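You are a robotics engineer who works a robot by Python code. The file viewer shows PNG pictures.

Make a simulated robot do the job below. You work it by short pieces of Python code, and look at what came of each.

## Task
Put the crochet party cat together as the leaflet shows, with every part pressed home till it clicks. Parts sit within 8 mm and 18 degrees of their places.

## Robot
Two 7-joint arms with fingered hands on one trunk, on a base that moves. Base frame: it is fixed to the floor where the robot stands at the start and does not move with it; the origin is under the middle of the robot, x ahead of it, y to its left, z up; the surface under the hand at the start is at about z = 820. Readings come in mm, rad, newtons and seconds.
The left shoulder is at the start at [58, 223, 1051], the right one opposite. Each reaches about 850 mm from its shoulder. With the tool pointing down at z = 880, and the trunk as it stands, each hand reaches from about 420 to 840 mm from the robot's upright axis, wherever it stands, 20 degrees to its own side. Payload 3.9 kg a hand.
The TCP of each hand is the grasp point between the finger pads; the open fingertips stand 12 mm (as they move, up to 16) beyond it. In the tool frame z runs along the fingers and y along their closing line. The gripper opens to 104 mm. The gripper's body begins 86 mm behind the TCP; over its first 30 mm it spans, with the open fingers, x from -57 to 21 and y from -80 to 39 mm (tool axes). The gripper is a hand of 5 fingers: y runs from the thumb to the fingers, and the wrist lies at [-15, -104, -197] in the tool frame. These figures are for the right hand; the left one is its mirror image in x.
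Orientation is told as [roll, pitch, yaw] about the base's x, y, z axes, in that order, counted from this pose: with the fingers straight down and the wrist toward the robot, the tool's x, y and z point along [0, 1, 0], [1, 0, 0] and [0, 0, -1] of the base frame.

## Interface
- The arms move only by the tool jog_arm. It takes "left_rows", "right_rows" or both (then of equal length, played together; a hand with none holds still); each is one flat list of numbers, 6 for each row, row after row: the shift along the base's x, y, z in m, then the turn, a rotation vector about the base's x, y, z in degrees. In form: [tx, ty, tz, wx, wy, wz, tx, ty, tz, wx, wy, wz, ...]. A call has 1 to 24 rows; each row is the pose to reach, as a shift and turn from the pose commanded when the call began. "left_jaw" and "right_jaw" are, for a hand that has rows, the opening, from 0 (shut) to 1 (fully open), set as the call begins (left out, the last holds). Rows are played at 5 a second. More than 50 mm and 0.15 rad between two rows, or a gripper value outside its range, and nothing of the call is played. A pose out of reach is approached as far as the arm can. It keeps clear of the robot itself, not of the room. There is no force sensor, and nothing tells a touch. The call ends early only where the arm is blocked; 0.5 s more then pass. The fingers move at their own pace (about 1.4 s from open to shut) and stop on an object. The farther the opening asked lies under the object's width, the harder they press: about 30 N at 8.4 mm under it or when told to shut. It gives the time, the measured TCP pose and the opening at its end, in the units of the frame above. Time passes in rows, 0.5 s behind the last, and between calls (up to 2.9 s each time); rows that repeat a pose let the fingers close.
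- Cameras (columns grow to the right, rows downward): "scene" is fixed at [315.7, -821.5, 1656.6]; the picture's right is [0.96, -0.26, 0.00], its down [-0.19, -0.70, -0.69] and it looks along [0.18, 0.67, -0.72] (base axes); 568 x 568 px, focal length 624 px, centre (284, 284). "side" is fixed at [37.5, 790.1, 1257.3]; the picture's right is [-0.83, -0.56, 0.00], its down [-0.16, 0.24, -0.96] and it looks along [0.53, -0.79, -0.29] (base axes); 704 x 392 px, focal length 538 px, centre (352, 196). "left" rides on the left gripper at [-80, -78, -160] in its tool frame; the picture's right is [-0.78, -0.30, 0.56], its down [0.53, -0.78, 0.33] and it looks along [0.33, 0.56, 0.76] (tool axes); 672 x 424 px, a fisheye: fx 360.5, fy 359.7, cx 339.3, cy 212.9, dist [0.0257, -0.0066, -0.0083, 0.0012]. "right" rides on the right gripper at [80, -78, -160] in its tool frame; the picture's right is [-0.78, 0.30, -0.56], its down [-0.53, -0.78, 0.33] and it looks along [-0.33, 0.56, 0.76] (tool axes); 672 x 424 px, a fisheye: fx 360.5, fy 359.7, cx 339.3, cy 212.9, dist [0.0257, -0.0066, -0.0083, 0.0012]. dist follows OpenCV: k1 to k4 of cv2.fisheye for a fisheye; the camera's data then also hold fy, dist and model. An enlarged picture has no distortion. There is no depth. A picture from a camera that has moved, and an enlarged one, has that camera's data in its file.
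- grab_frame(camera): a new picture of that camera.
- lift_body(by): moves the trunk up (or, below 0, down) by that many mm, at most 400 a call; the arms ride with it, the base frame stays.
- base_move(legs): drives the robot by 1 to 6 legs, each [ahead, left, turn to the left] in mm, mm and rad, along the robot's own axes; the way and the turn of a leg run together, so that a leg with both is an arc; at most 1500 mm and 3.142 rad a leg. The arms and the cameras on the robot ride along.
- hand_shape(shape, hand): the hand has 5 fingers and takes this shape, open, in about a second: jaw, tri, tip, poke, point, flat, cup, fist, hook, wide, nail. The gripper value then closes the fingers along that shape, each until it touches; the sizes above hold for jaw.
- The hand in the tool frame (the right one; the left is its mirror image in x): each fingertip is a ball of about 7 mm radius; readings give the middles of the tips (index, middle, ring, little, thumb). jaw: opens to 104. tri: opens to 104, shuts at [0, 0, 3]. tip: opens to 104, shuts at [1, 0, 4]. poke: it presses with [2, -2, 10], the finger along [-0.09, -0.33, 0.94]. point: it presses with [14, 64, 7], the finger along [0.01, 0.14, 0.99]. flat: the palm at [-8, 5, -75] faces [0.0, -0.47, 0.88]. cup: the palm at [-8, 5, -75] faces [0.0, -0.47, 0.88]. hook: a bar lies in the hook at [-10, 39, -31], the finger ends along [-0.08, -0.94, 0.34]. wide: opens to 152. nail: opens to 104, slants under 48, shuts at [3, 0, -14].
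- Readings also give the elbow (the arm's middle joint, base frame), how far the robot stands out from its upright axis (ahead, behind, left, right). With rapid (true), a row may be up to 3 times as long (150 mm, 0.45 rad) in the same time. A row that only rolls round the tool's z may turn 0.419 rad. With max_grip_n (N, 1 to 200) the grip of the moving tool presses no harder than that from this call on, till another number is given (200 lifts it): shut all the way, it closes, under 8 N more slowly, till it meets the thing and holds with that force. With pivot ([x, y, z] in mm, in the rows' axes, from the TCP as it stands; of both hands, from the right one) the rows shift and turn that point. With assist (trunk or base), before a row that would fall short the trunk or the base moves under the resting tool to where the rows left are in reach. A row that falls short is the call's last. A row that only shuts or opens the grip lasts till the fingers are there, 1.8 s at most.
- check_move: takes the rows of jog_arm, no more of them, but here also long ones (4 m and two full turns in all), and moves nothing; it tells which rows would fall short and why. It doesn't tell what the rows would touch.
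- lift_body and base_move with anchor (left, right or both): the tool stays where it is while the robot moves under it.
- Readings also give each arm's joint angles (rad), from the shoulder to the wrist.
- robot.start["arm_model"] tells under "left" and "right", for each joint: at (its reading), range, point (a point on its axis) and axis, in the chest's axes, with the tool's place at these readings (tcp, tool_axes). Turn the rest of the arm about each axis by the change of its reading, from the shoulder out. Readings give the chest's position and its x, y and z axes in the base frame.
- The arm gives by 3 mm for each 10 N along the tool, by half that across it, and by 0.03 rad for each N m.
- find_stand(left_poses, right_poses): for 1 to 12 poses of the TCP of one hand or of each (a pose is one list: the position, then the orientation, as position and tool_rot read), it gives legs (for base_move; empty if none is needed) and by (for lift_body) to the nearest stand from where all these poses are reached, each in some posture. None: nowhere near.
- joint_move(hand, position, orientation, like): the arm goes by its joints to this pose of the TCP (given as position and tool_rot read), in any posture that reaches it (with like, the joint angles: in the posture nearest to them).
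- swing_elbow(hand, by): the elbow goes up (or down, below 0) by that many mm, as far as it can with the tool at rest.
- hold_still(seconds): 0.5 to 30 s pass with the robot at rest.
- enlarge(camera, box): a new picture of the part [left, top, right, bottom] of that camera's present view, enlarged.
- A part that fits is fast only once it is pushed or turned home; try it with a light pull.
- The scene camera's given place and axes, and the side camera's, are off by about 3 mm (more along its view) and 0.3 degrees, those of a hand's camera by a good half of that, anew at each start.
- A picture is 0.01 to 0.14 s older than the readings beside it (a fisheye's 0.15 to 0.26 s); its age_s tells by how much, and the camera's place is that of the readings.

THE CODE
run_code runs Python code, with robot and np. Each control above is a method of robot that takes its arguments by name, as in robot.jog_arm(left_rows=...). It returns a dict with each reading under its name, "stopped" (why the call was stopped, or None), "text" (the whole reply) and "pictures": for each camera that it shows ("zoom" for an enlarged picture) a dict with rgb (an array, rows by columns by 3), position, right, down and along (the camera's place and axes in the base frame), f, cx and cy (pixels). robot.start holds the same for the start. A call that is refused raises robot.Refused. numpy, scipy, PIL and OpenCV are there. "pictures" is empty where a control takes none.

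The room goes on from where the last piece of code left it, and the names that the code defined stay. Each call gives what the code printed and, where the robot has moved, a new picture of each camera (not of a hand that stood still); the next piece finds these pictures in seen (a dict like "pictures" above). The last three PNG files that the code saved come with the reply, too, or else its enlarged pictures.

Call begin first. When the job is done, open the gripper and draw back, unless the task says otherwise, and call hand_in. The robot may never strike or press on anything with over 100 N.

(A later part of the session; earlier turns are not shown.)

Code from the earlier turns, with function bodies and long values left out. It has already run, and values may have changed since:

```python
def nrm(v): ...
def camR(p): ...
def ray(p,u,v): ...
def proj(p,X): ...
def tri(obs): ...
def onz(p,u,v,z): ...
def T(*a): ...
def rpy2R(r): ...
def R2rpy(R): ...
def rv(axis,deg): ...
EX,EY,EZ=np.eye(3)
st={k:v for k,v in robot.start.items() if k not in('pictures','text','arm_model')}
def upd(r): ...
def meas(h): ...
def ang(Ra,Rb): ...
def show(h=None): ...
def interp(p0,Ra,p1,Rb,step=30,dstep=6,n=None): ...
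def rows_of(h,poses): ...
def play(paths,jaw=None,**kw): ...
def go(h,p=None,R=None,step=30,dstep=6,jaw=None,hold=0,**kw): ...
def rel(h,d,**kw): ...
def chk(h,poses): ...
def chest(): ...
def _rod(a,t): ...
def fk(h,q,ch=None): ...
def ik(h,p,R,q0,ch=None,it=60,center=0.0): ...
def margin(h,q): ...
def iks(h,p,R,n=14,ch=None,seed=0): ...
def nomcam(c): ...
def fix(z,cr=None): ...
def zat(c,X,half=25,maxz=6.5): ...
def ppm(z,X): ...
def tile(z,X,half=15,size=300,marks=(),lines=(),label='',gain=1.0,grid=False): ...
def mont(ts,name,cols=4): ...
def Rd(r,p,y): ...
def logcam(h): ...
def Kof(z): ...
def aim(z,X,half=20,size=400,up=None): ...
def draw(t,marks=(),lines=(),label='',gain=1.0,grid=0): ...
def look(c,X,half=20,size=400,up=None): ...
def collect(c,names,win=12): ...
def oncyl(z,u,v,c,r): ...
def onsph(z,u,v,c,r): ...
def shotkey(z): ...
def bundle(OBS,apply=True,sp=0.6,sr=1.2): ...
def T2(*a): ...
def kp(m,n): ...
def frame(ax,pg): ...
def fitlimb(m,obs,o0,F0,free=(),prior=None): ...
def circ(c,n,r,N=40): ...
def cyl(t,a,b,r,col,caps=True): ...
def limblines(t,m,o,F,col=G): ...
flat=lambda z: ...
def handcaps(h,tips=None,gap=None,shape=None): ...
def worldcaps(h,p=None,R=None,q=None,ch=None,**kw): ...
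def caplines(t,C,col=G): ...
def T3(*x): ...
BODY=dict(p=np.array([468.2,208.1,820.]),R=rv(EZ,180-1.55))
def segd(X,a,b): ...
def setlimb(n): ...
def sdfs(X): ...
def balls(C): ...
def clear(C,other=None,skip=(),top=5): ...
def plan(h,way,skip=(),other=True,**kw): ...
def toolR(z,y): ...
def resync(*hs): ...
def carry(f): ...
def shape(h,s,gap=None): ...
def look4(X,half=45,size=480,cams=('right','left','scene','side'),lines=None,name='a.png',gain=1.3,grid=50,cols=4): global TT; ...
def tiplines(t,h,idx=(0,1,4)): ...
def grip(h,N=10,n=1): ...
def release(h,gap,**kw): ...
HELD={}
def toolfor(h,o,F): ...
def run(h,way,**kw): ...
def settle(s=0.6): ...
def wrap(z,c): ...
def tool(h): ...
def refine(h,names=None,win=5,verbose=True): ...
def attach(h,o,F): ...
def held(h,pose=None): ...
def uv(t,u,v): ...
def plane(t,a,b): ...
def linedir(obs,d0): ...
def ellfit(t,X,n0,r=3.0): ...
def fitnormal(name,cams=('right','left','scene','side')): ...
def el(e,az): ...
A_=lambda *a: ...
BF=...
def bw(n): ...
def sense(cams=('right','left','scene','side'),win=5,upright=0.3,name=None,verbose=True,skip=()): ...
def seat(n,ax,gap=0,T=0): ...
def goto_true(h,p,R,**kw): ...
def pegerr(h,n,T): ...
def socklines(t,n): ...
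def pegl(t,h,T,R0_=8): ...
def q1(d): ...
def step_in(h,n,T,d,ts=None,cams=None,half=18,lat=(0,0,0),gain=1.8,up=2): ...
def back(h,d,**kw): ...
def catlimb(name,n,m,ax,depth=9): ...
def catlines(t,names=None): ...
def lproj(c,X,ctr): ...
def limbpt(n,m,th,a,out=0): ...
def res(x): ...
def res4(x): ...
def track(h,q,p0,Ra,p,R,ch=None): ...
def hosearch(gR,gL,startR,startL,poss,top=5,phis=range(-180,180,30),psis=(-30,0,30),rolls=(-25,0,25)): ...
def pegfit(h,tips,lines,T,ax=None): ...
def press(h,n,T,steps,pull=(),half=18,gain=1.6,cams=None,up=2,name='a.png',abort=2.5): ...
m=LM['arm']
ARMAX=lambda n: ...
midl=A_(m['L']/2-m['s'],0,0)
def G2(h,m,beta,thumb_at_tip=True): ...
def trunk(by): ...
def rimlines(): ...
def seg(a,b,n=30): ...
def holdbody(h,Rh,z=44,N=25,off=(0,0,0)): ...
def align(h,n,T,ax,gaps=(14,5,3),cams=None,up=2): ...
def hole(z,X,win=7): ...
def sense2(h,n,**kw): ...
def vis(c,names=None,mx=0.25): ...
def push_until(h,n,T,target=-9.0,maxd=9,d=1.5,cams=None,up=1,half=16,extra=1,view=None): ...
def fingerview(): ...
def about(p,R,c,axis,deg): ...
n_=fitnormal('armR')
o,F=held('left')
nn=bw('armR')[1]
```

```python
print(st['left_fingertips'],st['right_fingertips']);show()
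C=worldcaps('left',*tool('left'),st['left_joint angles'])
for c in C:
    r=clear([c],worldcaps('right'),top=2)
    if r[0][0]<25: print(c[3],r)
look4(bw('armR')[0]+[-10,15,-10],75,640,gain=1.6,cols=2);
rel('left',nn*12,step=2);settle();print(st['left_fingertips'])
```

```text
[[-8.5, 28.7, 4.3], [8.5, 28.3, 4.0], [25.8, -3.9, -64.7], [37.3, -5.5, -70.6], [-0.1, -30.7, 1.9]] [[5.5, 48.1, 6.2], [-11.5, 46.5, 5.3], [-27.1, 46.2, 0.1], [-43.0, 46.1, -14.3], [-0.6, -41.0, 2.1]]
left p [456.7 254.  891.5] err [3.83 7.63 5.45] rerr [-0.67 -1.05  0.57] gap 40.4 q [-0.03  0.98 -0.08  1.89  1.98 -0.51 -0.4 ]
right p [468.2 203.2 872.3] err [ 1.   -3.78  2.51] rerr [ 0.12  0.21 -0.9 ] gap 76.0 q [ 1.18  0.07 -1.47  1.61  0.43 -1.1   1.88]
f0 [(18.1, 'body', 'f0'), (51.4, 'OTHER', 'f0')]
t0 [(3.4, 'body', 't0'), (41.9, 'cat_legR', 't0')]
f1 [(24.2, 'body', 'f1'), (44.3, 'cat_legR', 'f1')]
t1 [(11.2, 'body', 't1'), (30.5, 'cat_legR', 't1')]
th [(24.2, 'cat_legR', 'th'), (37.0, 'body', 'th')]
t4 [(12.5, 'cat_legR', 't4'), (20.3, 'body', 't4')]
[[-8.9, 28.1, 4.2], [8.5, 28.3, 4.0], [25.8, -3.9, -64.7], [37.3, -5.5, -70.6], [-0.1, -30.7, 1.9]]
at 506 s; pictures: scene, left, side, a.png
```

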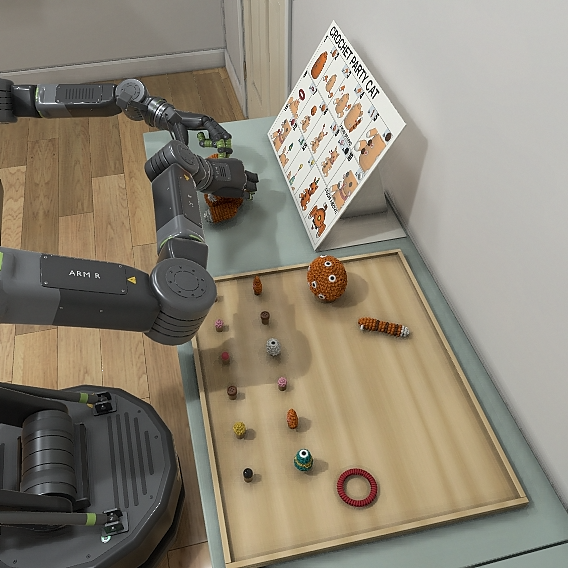

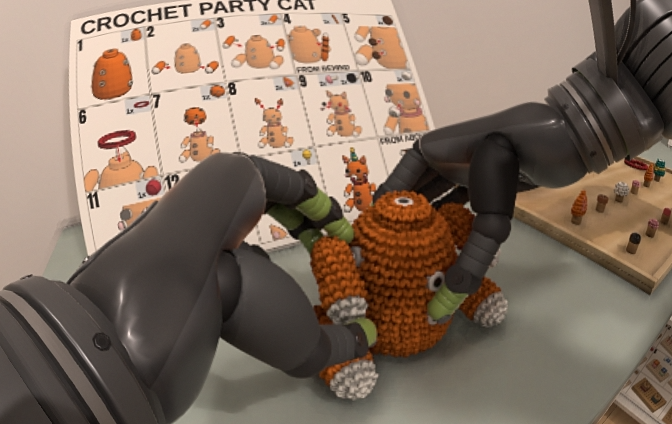

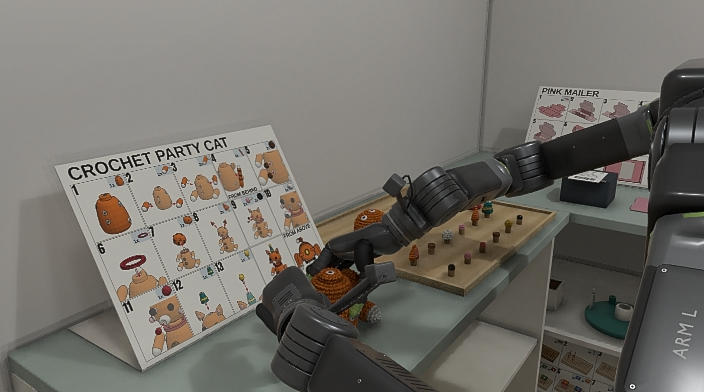

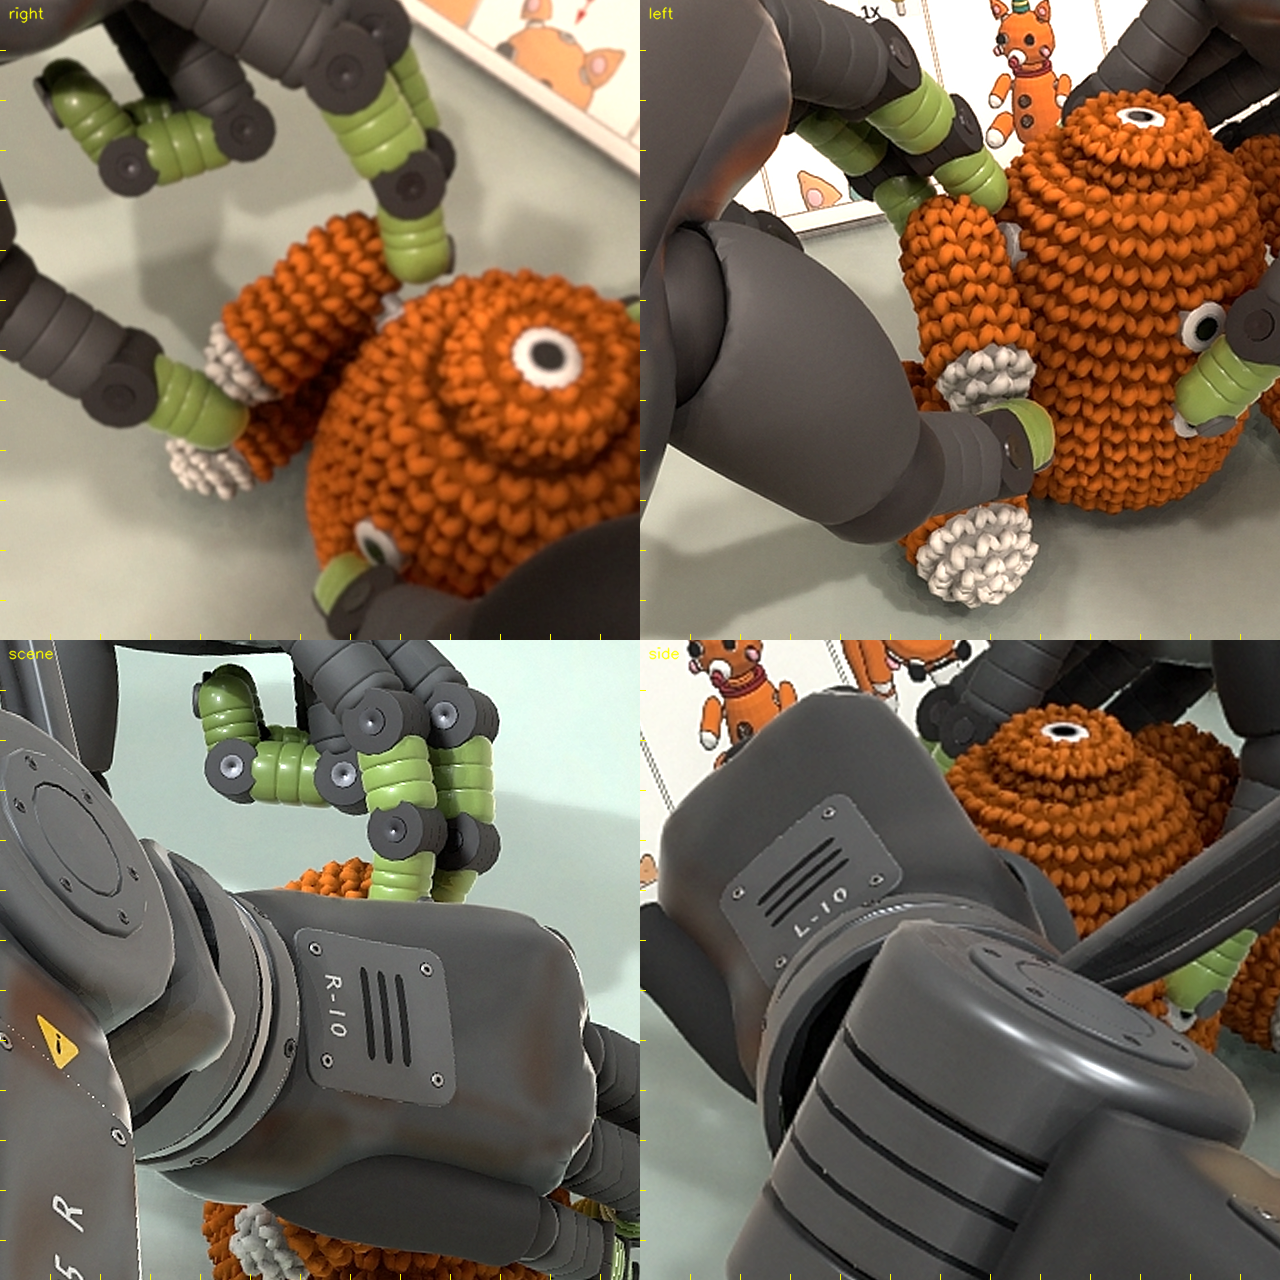

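```python
rel('left',nn*14,step=2.5);rel('left',[0,35,25],step=12);settle();sense(upright=1,verbose=False)
o,F=held('left');print('beta',np.degrees(np.arcsin(HELD['left'][1][2,1])))
Ft=frame([-1,0,0],el(-24,-90));pt,Rt=toolfor('left',A_(462,345,833.5),Ft);print(np.degrees(R2rpy(Rt)))
way=[(pt+[0,0,50],Rt),(pt,Rt)];plan('left',way)
release('right',104);back('right',100,step=15);run('right',[(A_(470,60,1010),Rd(35,0,0))])
run('left',way[:1]);settle();sense(cams=('left','scene','side'));print(st['left_elbow']);print(clear(worldcaps('left')))
```

```text
beta 66.09494671219956
[-42.29  -0.41   3.44]
left [443.54 344.68 883.87] ik True mg 0.67 [(47.9, 'table', 't1'), (56.0, 'cat_legR', 't4'), (63.8, 'body', 't0'), (96.9, 'OTHER', 't0')]
left [443.54 344.68 833.87] ik True mg 0.72 [(-2.1, 'table', 't1'), (49.3, 'cat_legR', 't0'), (80.2, 'body', 't0'), (115.5, 'OTHER', 't0')]
every row is in reach
seen left:neck left:armR left:btnU left:btnD side:neck +3 static
body [469.78 206.51 820.  ] rpy [ -0.05   0.04 179.55] moved [-0.55 -0.34 -0.79  0.22  0.86  0.48] {'left': [1.86, 0.81, -0.34]}
[42.9, 545.2, 1086.3]
[(48.0, 'table', 't1'), (61.6, 'cat_legR', 't0'), (85.7, 'body', 't0'), (134.5, 'leaflet', 'f1'), (156.9, 'cat_armL', 't0')]
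at 526 s; pictures: scene, right, left, side, z.png
```

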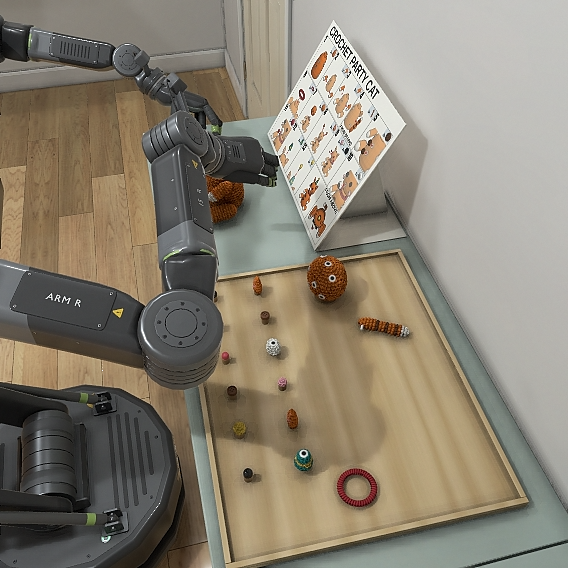

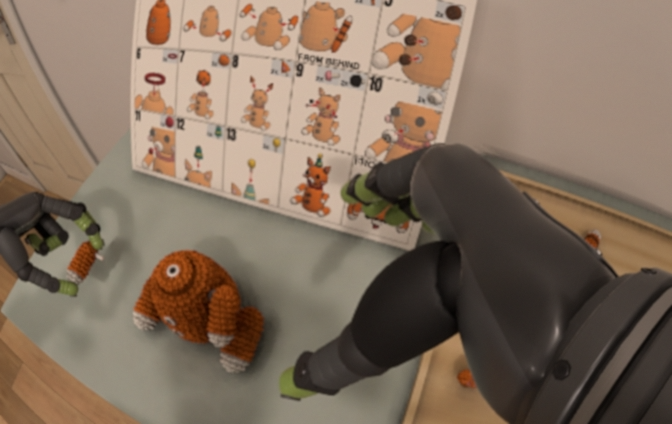

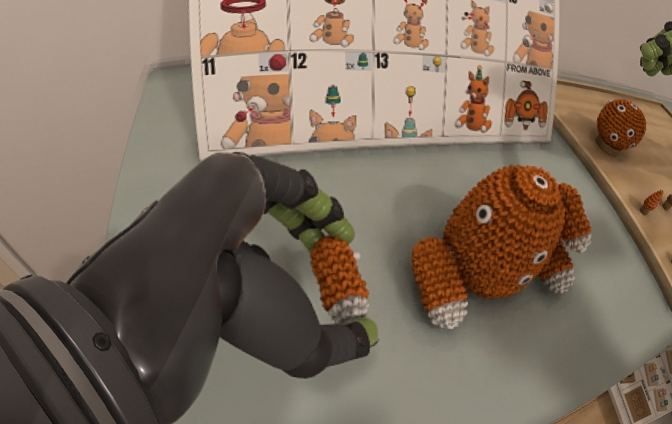

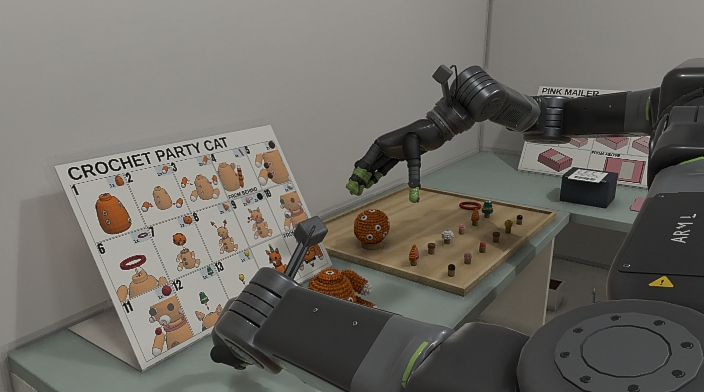

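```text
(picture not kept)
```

```python
Ft=frame([-1,0,0],el(-35,-90));pt,Rt=toolfor('left',A_(462,345,834.2),Ft);print(clear(worldcaps('left',pt,Rt),top=2),HELD['left'][0])
goto_true('left',pt+[0,0,10],Rt,step=12,dstep=3);settle();sense(cams=('left','side'),verbose=False);goto_true('left',pt,Rt,step=3);settle();sense(cams=('left','side'),verbose=False);o,F=held('left');print(o)
release('left',50);release('left',70);rel('left',[0,10,60],step=10);shape('left','tip',72);go('left',R=Rd(-20,0,0));settle();sense()
o=A_(462,345,831.5);F=frame([-1,0,0],el(-26,-90))
look4(o+F[:,0]*15,40,480,lines=lambda t:limblines(t,m,o,F));
```

```text
[(-0.1, 'table', 't1'), (49.3, 'cat_legR', 't0')] [-0.24 18.44  0.9 ]
[461.83 345.59 835.83]
seen right:neck left:neck left:armR left:btnU left:btnD +2 static
body [469.23 206.52 820.01] rpy [  0.03   0.04 179.4 ] moved [-0.68  0.1  -0.01 -0.07  0.01 -0.03] {'right': [-0.08, -0.37, 0.5], 'left': [0.45, 1.06, -1.14]}
at 560 s; pictures: scene, left, side, z.png, a.png
```

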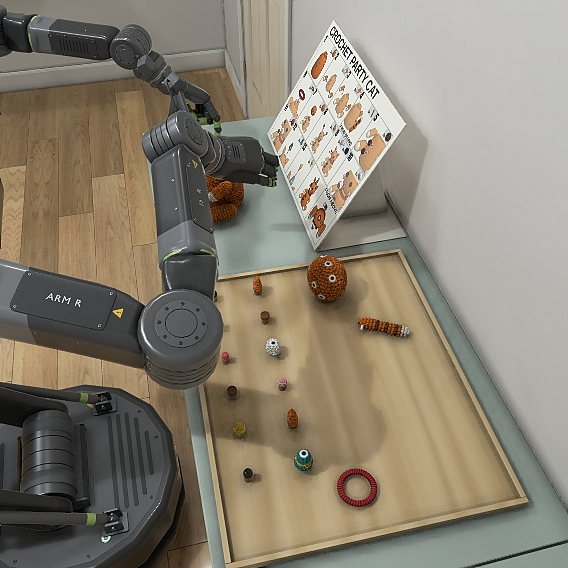

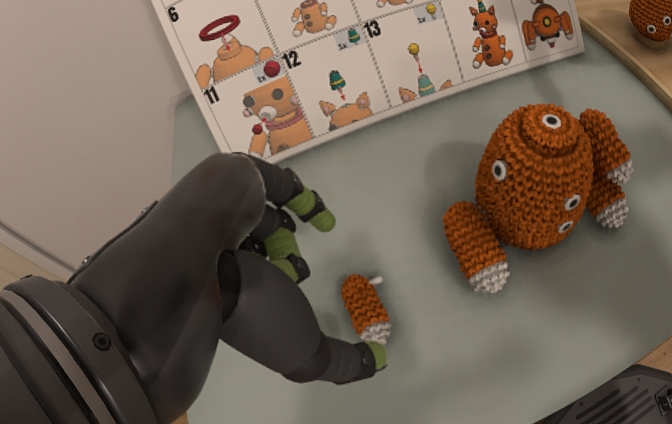

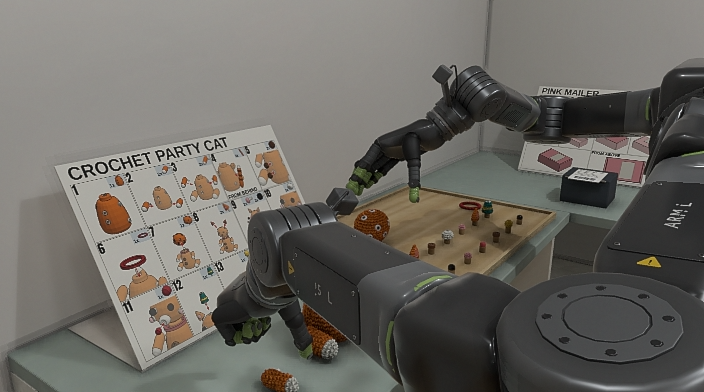

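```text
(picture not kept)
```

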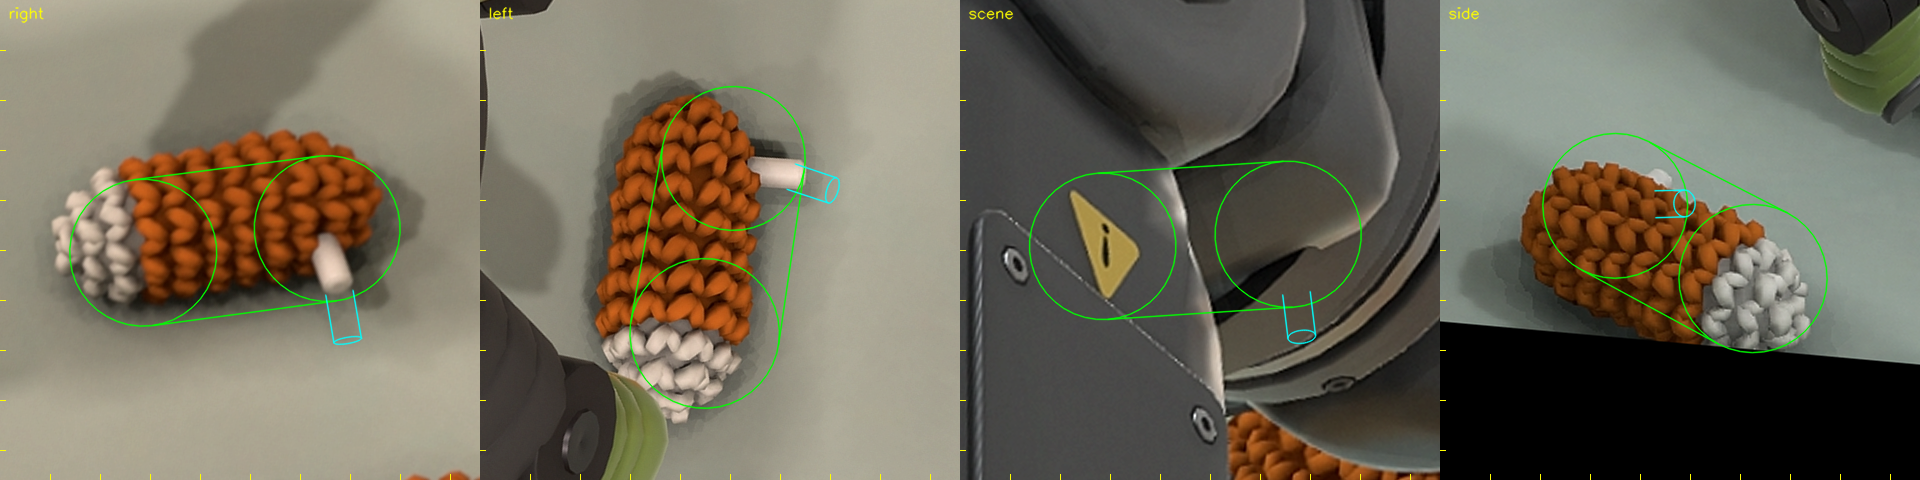

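```python
a,b,d=TT['right'],TT['left'],TT['side']
o,F=fitlimb(m,[(a,'tip',338,287),(b,'tip',805,174),(d,'tip',1660,180),(a,'hip',381,192),(a,'end',55,243),(b,'A',688,168),(b,'B',671,340),(a,'A',307,203),(a,'B',130,233),(d,'A',1592,233),(d,'B',1738,291)],o,F)
b_=np.radians(30);Rl_=toolR(A_(0,np.sin(b_),-np.cos(b_)),-EX);gp,Rg=o+F@(midl-3.4*Rl_[:,2]+0.8*Rl_[:,1]),F@Rl_;print(np.degrees(R2rpy(Rg)),st['left_fingertips'])
plan('left',[(gp-20*Rg[:,2],Rg),(gp,Rg)])
def creep(h,p,R,cams,n=2,approach=15):
    goto_true(h,p-approach*R[:,2],R,step=12,dstep=4);settle();sense(cams=cams,verbose=False)
    goto_true(h,p,R,step=5);settle();sense(cams=cams,verbose=False)
    for i in range(n):
        e=p-tool(h)[0];print('err',-e)
        if np.linalg.norm(e)<0.6: break
        rel(h,e*0.7);settle();sense(cams=cams,verbose=False)
    print('final err',tool(h)[0]-p)
creep('left',gp,Rg,('left','right','side'))
look4(o+F[:,0]*15,48,480,cams=('right','left','side'),lines=lambda t:limblines(t,m,o,F)+tiplines(t,'left',(0,4)));
```

```text
o [460.18 352.39 830.34] ax [-1.   -0.08  0.05] pg [ 0.08 -1.    0.01] maxres 0.74 {}
[-30.38   2.59   4.32] [[0.0, 43.5, 4.1], [8.3, -2.8, -46.6], [24.8, -7.2, -54.6], [35.6, -9.8, -62.3], [-0.6, -43.6, 3.5]]
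left [445.3  363.13 851.18] ik True mg 0.62 [(18.2, 'table', 't0'), (74.2, 'cat_legR', 't4'), (104.6, 'body', 't0'), (116.4, 'leaflet', 'f0')]
left [445.29 352.99 833.94] ik True mg 0.69 [(0.9, 'table', 't0'), (64.0, 'cat_legR', 't4'), (99.5, 'body', 't0'), (112.6, 'leaflet', 'f0')]
every row is in reach
err [ 1.46  0.23 -0.58]
err [ 0.02 -0.46 -0.29]
final err [ 0.02 -0.46 -0.29]
at 591 s; pictures: scene, left, side, z.png, a.png
```

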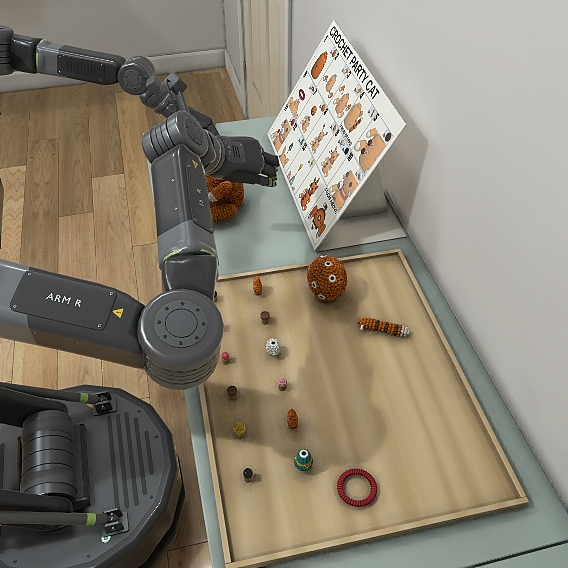

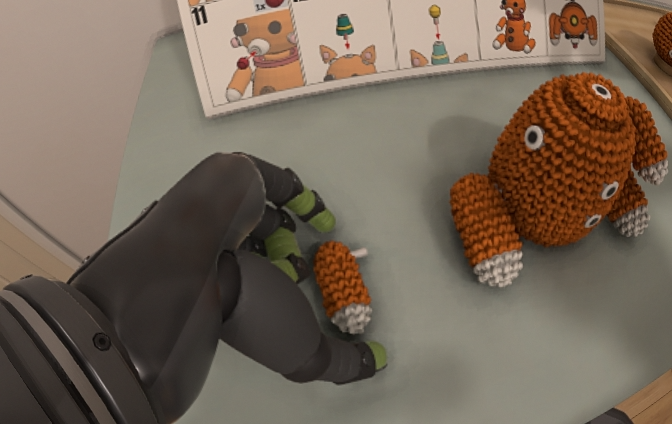

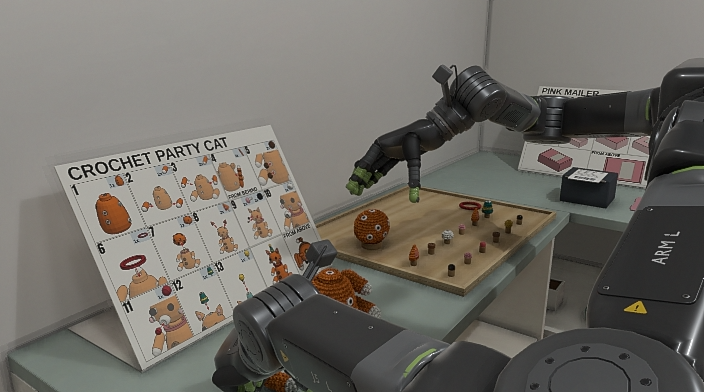

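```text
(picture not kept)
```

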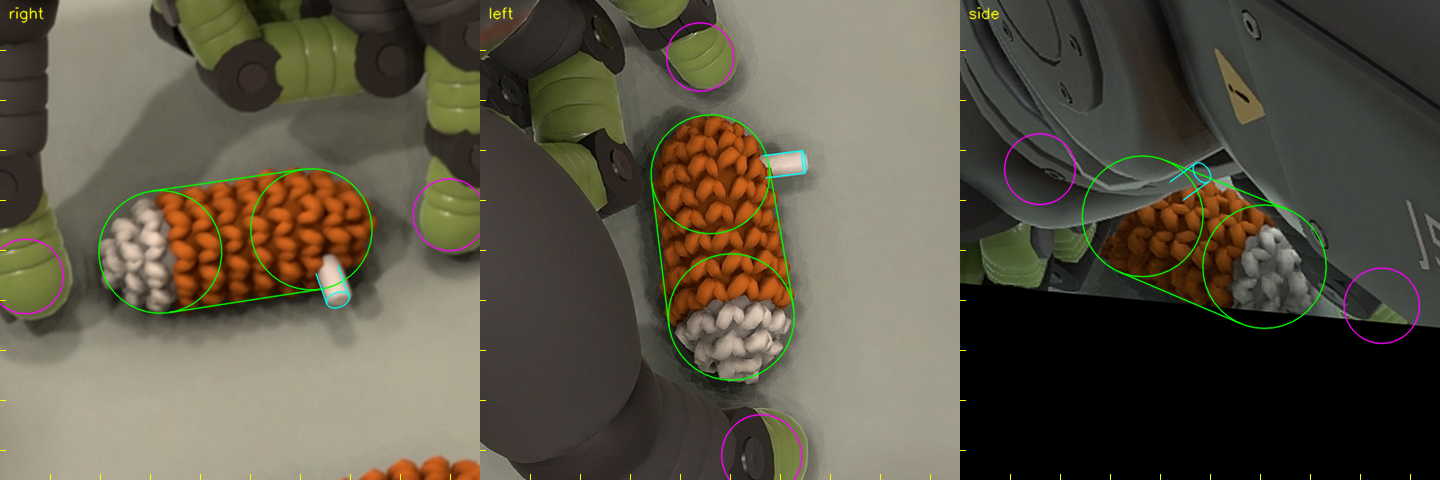

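```python
import inspect
show()
print(st['left_fingertips'])
look4(o,half=50,size=400)
```

```text
left p [445.3 351.8 834.4] err [ 0.71 -0.56 -1.16] rerr [-0.17 -0.39 -0.19] gap 70.4 q [ 0.15  1.31 -0.35  1.83  1.48 -0.65  0.48]
right p [ 468.1   60.5 1009.7] err [-1.9  0.5 -0.3] rerr [ 0.41  0.17 -0.17] gap 97.4 q [ 1.4   0.48 -1.26  2.01  0.83 -1.24  1.72]
[[0.0, 43.5, 4.1], [8.3, -2.8, -46.6], [24.8, -7.2, -54.6], [35.6, -9.8, -62.3], [-0.6, -43.6, 3.5]]
at 594 s; pictures: a.png
```

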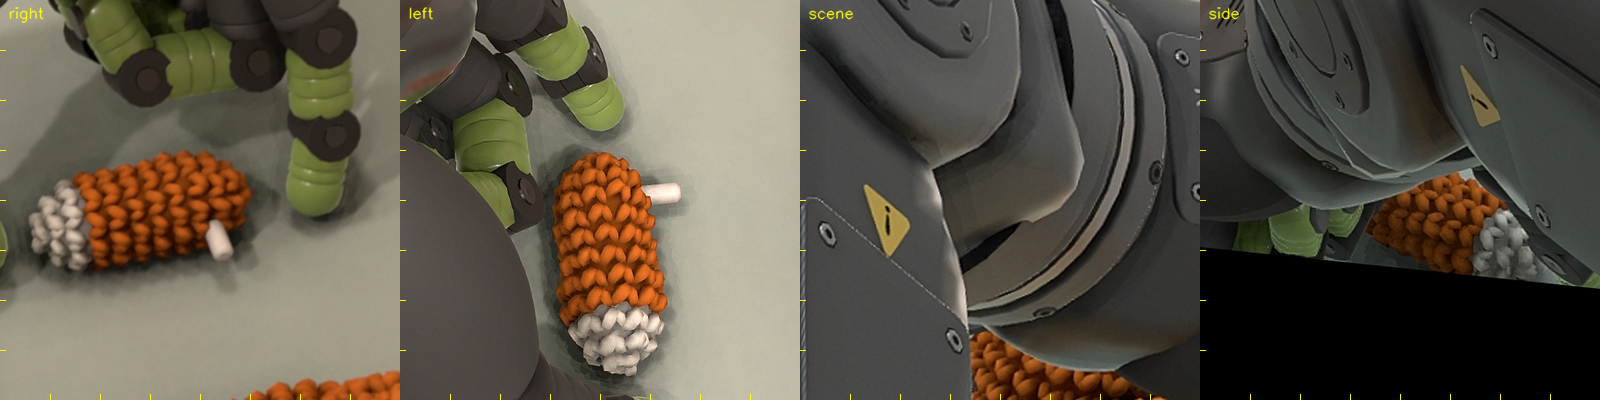

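```python
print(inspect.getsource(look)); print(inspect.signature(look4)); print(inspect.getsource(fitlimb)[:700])
grip('left',8);settle();
look4(o,half=50,size=400,cams=('right','left'),name='a.png')
grip('left',18);settle();show('left')
look4(o,half=50,size=500,cams=('right','left'),name='b.png',lines=lambda t:limblines(t,m,o,F)+tiplines(t,'left',(0,4)))
```

```text
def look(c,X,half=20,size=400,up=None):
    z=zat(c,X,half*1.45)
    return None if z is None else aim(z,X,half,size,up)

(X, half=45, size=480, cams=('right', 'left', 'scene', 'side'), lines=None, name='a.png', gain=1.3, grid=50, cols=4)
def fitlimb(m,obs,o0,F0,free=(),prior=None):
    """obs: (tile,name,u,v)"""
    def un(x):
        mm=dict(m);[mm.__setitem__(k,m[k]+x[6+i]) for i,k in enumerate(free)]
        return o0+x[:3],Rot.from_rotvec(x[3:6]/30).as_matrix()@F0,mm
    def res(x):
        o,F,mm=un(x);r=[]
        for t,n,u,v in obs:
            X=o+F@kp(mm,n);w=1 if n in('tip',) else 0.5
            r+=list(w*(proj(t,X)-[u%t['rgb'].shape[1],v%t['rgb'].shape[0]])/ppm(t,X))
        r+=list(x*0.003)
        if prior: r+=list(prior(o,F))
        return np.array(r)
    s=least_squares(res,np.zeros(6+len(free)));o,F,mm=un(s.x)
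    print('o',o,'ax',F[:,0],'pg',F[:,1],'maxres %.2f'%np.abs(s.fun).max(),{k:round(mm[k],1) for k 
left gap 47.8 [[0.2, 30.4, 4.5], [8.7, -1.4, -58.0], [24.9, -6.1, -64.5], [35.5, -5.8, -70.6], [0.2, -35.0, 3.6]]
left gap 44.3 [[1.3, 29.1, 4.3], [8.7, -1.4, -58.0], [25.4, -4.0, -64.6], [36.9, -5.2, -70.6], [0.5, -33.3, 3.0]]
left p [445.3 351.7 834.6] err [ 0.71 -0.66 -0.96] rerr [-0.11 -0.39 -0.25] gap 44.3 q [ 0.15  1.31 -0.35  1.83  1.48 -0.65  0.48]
at 603 s; pictures: scene, left, side, a.png, b.png
```

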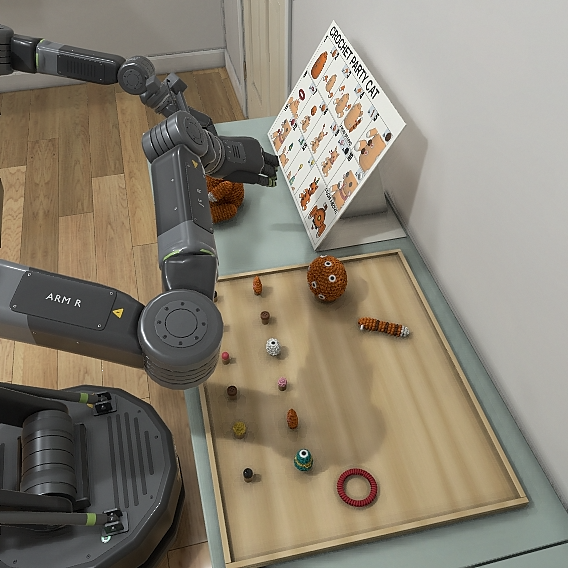

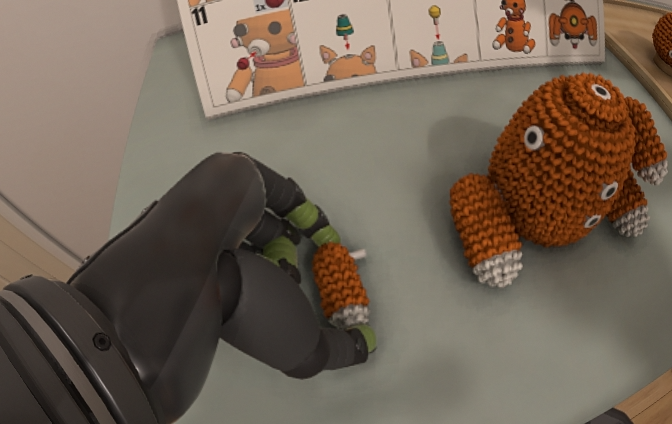

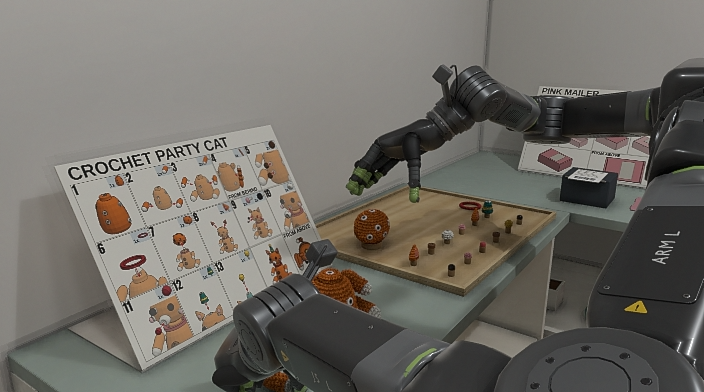

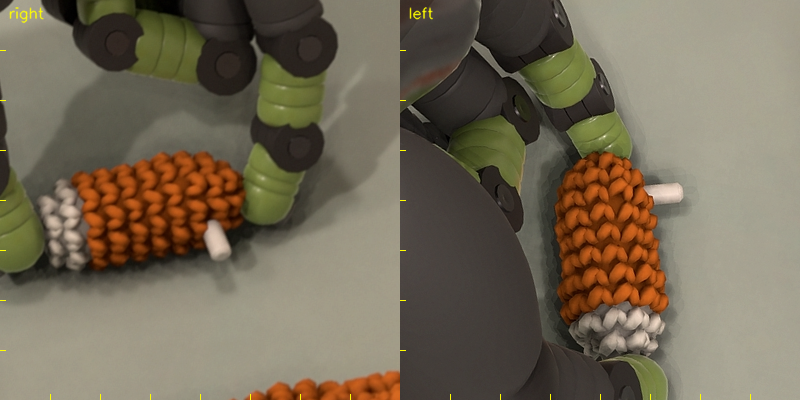

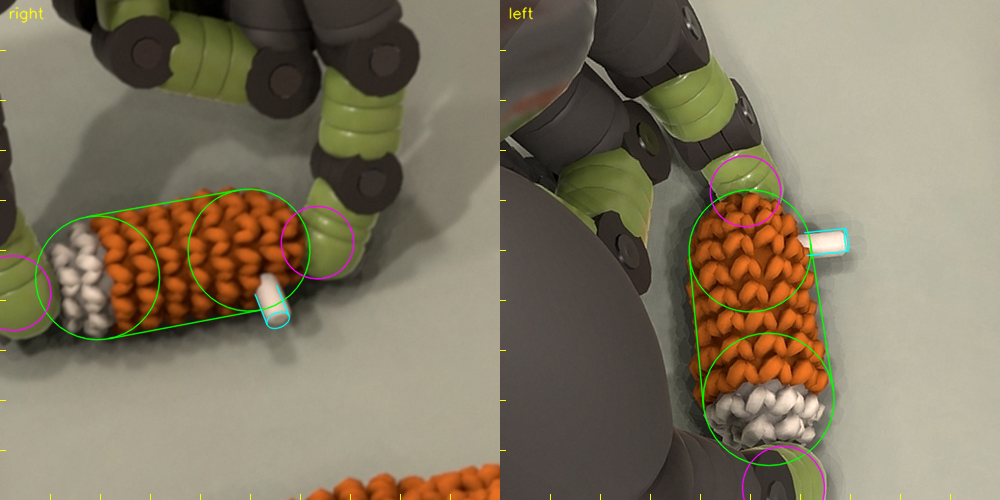

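```python
attach('left',o,F);print(HELD['left'])
rel('left',[0,0,16],step=8);rel('left',[0,0,50],step=15);settle();sense(cams=('right','left'))
for g in (25,5,-9):
    p,R=toolfor('left',*seat('armR',BODY['R']@ARMAX('armR'),g,m['T']))
    print(g,p,np.degrees(R2rpy(R)),clear(worldcaps('left',p,R),top=6))
p,R=toolfor('left',*seat('armR',BODY['R']@ARMAX('armR'),25,m['T']))
plan('left',[(p,R)])
o2,F2=held('left')
look4(o2,half=45,size=450,cams=('right','left','side'),lines=lambda t:limblines(t,m,o2,F2))
```

```text
(array([ 0.26, 14.95,  2.94]), array([[-0.  , -0.87, -0.5 ],
       [-1.  , -0.  ,  0.  ],
       [-0.  ,  0.5 , -0.87]]))
seen right:neck left:neck left:armR left:btnU left:btnD +3 static
body [469.5  206.71 820.03] rpy [ -0.04   0.1  179.51] moved [-0.55  0.2  -0.03  0.03  0.07 -0.15] {'right': [0.05, -0.33, 0.56], 'left': [0.24, 1.19, -0.52]}
25 [455.66 286.41 905.76] [ -4.76 -26.81 -12.43] [(33.2, 'cat_legR', 't4'), (39.8, 'body', 't0'), (60.3, 'table', 't4'), (102.5, 'cat_armL', 't0'), (127.9, 'cat_legL', 't0'), (149.8, 'leaflet', 't0')]
5 [455.51 267.91 898.16] [ -4.76 -26.81 -12.43] [(19.4, 'cat_legR', 't4'), (20.2, 'body', 't0'), (52.7, 'table', 't4'), (83.3, 'cat_armL', 't0'), (108.1, 'cat_legL', 't0'), (145.7, 'leaflet', 't0')]
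-9 [455.41 254.96 892.83] [ -4.76 -26.81 -12.43] [(6.6, 'body', 't0'), (13.3, 'cat_legR', 't4'), (47.4, 'table', 't4'), (70.1, 'cat_armL', 't0'), (94.3, 'cat_legL', 't0'), (142.9, 'leaflet', 't0')]
left [455.66 286.41 905.76] ik True mg 0.28 [(33.2, 'cat_legR', 't4'), (39.8, 'body', 't0'), (60.3, 'table', 't4'), (102.5, 'cat_armL', 't0')]
every row is in reach
at 617 s; pictures: scene, left, side, z.png, a.png
```

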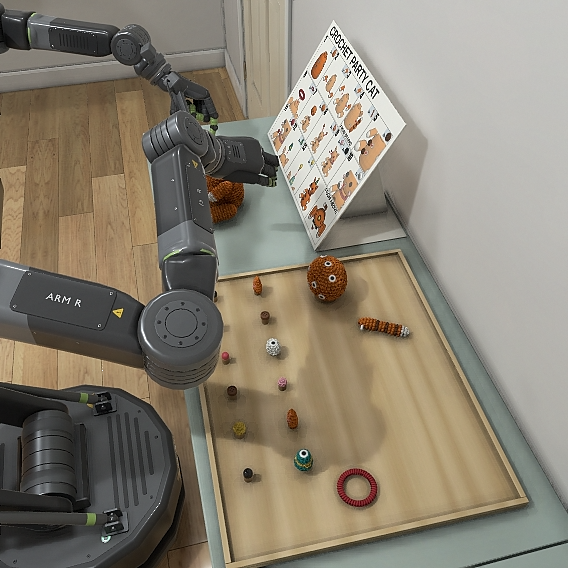

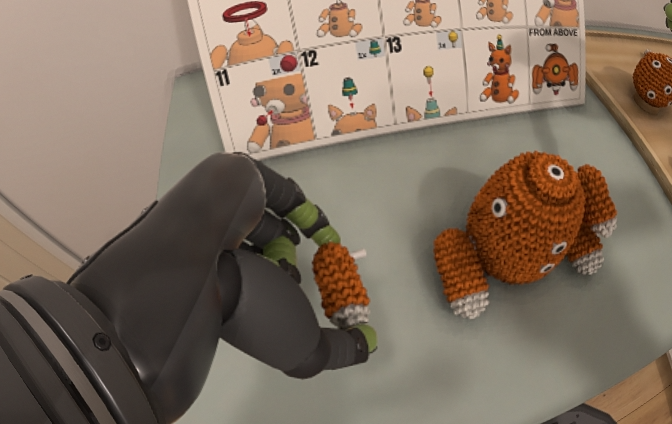

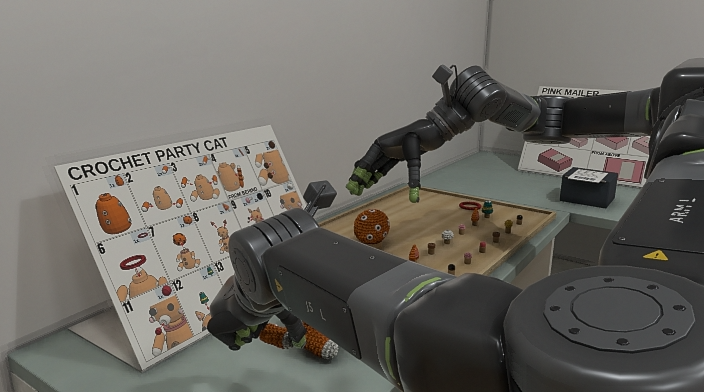

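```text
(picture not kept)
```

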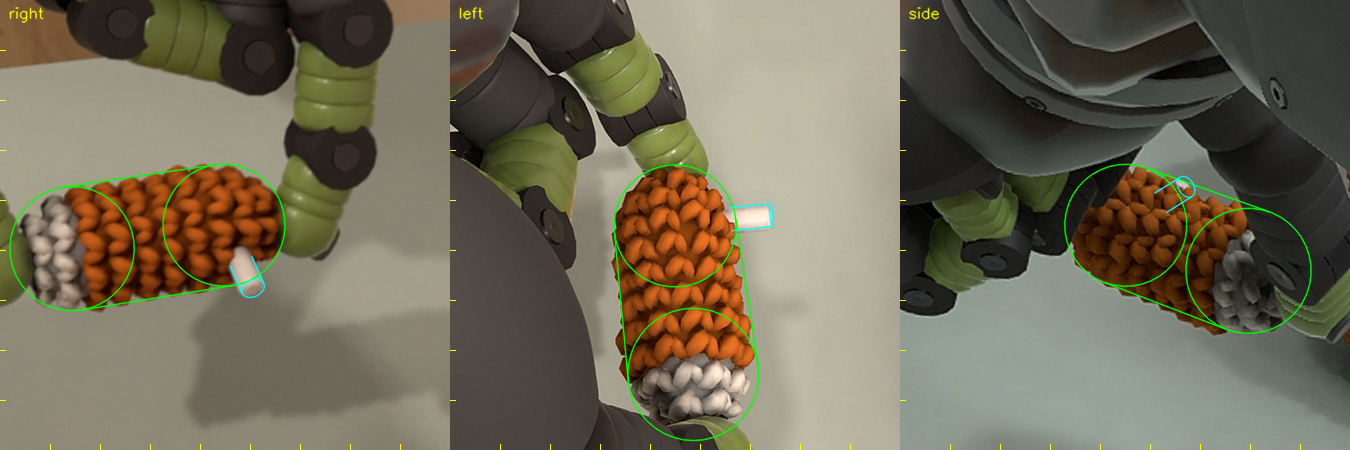

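```python
goto_true('left',p,R,step=15,dstep=4);settle();sense()
Rr=Rd(36,0,0);pr=BODY['p']+[0,0,47]-3*Rr[:,2]
plan('right',[(pr-115*Rr[:,2],Rr),(pr-25*Rr[:,2],Rr),(pr,Rr)])
show()
```

```text
seen right:neck right:btnU left:neck left:armR left:btnU left:btnD side:armR side:btnD +3 static
body [469.61 206.28 820.03] rpy [  0.13   0.02 179.09] moved [ 0.11 -0.43 -0.01 -0.17  0.09 -0.42] {'right': [0.46, -0.06, 0.05], 'left': [0.24, 0.52, -0.24]}
right [469.61 136.92 962.49] ik True mg 0.54 [(66.7, 'cat_armL', 't4'), (74.3, 'body', 't0'), (100.7, 'cat_legL', 't2'), (118.6, 'table', 't2')]
right [469.61 189.82 889.68] ik True mg 0.51 [(14.6, 'body', 't0'), (19.8, 'cat_armL', 'th'), (44.3, 'cat_legL', 't4'), (45.8, 'table', 't2')]
right [469.61 204.52 869.45] ik True mg 0.47 [(10.2, 'body', 't0'), (11.9, 'cat_armL', 'th'), (25.6, 'table', 't2'), (38.0, 'cat_legL', 't3')]
every row is in reach
left p [455.4 285.5 906. ] err [-0.02  0.28 -0.27] rerr [-0.23  0.17 -0.09] gap 44.3 q [ 0.04  1.28 -0.25  2.24  0.47 -0.59  0.9 ]
right p [ 467.8   60.7 1009.7] err [-2.2  0.7 -0.3] rerr [ 0.24 -0.11 -0.06] gap 97.4 q [ 1.4   0.47 -1.26  2.01  0.83 -1.25  1.72]
at 632 s; pictures: scene, left, side, z.png
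```

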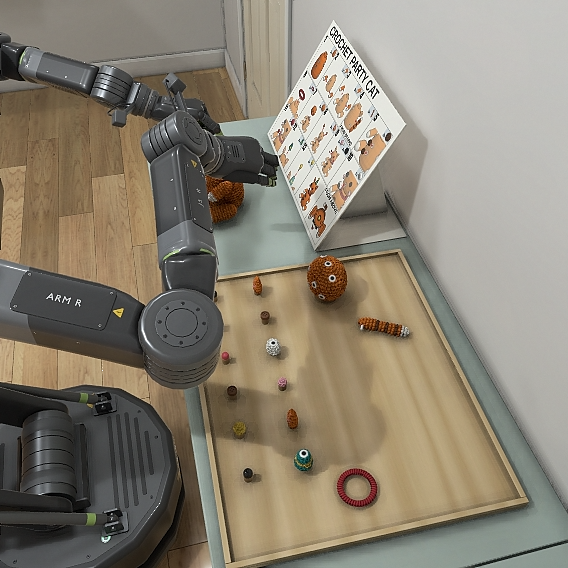

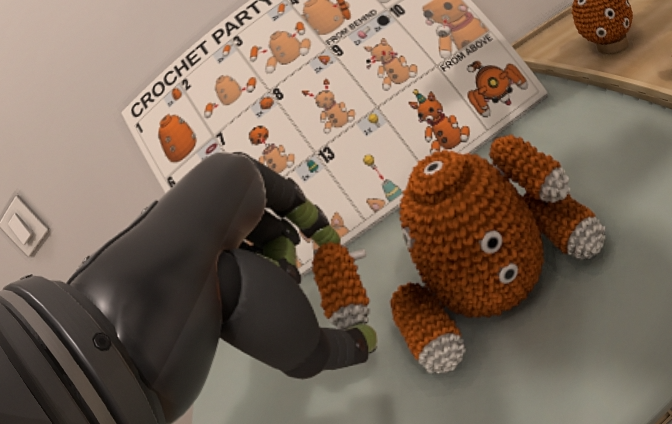

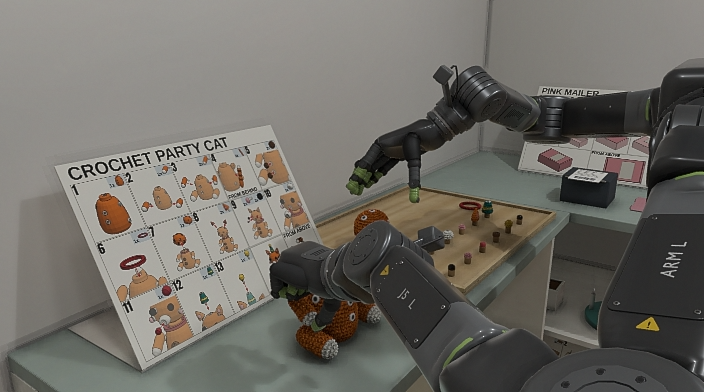

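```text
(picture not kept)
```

```python
run('right',[(pr-115*Rr[:,2],Rr)],step=25);settle()
holdbody('right',Rr,z=47)
align('left','armR',m['T'],ARMAX('armR'),gaps=(12,5,3))
o2,F2=held('left')
look4(bw('armR')[0],half=25,size=420,cams=('right','left','side'),lines=lambda t:socklines(t,'armR')+pegl(t,'left',m['T']))
```

```text
right gap 84.4 [[6.2, 51.6, 4.4], [-11.3, 47.3, 3.4], [-26.3, 45.8, 0.6], [-43.1, 46.6, -13.7], [-0.3, -46.0, 4.2]]
right gap 83.0 [[5.4, 47.8, 6.0], [-11.3, 47.3, 3.4], [-26.9, 45.2, 1.4], [-43.1, 46.6, -13.7], [0.9, -42.1, 3.9]]
seen right:neck right:btnU left:neck left:btnU side:armR +0 static
body [471.64 205.98 820.31] rpy [  0.57   0.16 176.82] moved [ 2.04 -0.31  0.19 -0.37 -0.08 -2.27] {'right': [0.13, -0.89, 0.03], 'left': [-0.43, 0.85, -0.16]}
gap 11.95 lateral [ 2.   -0.09 -0.01] angle 0.6 ax in body [ 0.87 -0.19 -0.46]
gap 4.41 lateral [ 1.45  0.13 -0.43] angle 1.0 ax in body [ 0.88 -0.2  -0.44]
gap 2.24 lateral [ 2.28  0.35 -0.95] angle 0.5 ax in body [ 0.88 -0.18 -0.43]
at 655 s; pictures: scene, right, left, side, z.png, a.png
```

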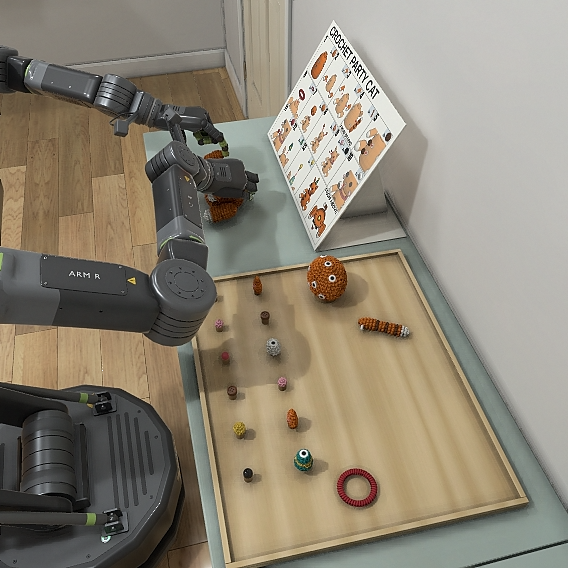

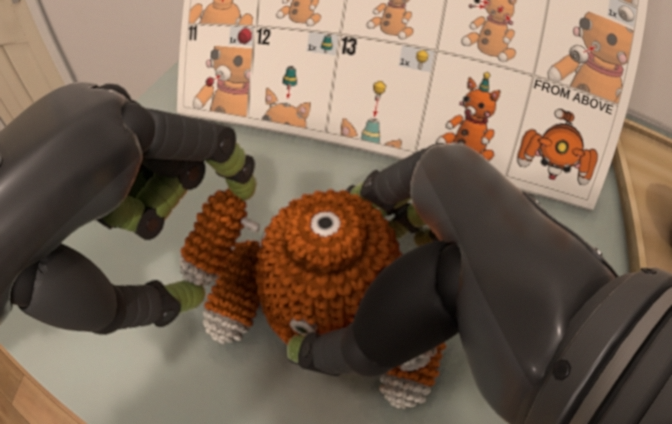

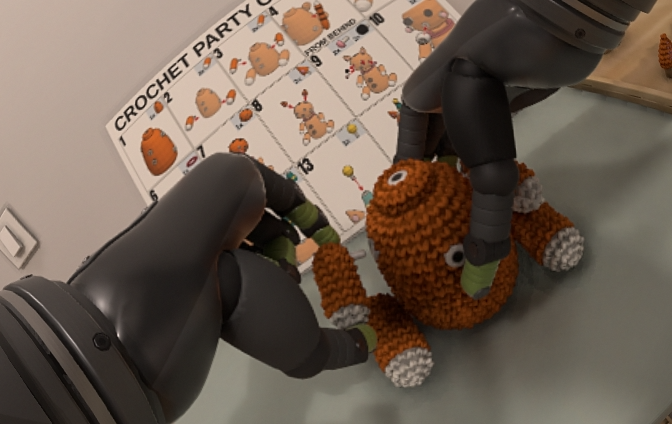

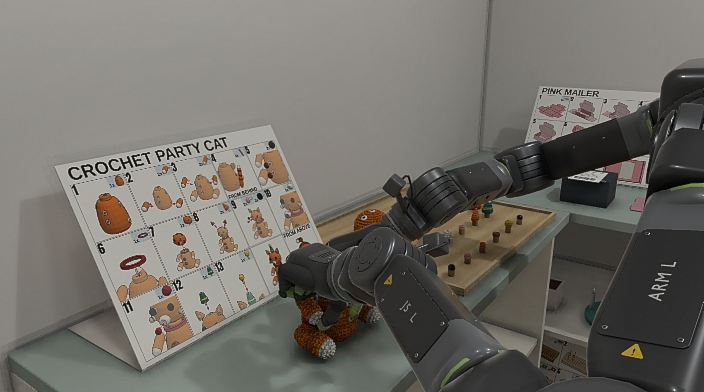

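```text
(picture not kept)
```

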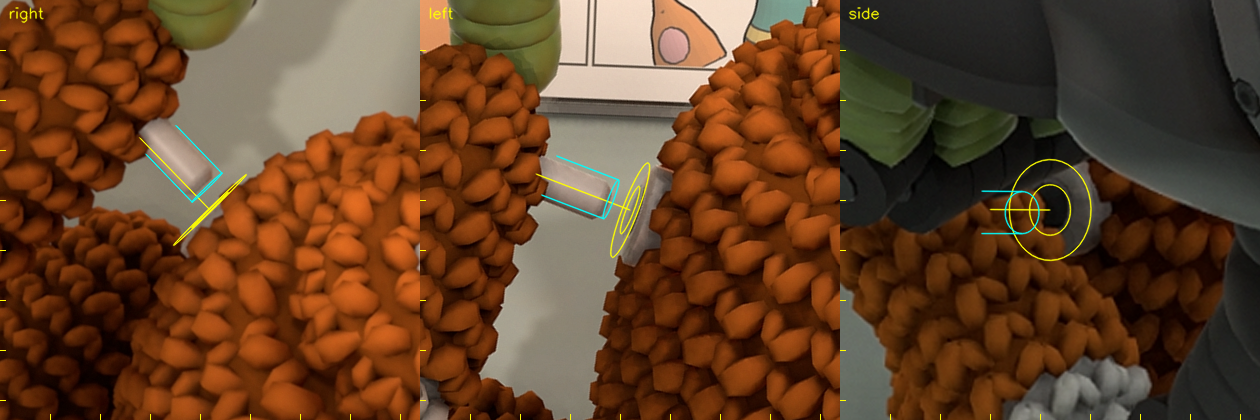

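```python
sense(upright=2,name='b.png');pegerr('left','armR',m['T'])
look4(bw('armR')[0],half=16,size=520,cams=('right','left','side'),lines=lambda t:socklines(t,'armR')[:1]+pegl(t,'left',m['T']),gain=1.9)
print({c:np.round(nrm(bw('armR')[0]-TT[c]['position']),2) for c in TT},bw('armR'))
```

```text
seen right:neck right:btnU left:neck left:btnU +0 static
body [472.28 207.18 820.54] rpy [ -0.     1.84 178.19] moved [-0.07  0.04 -0.02  0.02  0.04 -0.01] {'right': [0.67, -1.13, 1.64], 'left': [1.34, 0.5, -1.28]}
gap 2.25 lateral [ 2.32  0.35 -0.97] angle 0.5 ax in body [ 0.88 -0.18 -0.43]
{'right': array([ 0.43,  0.36, -0.83]), 'left': array([ 0.83,  0.05, -0.56]), 'side': array([ 0.55, -0.7 , -0.46])} (array([471.06, 242.68, 893.41]), array([0.02, 0.93, 0.38]))
at 655 s; pictures: b.png, a.png
```

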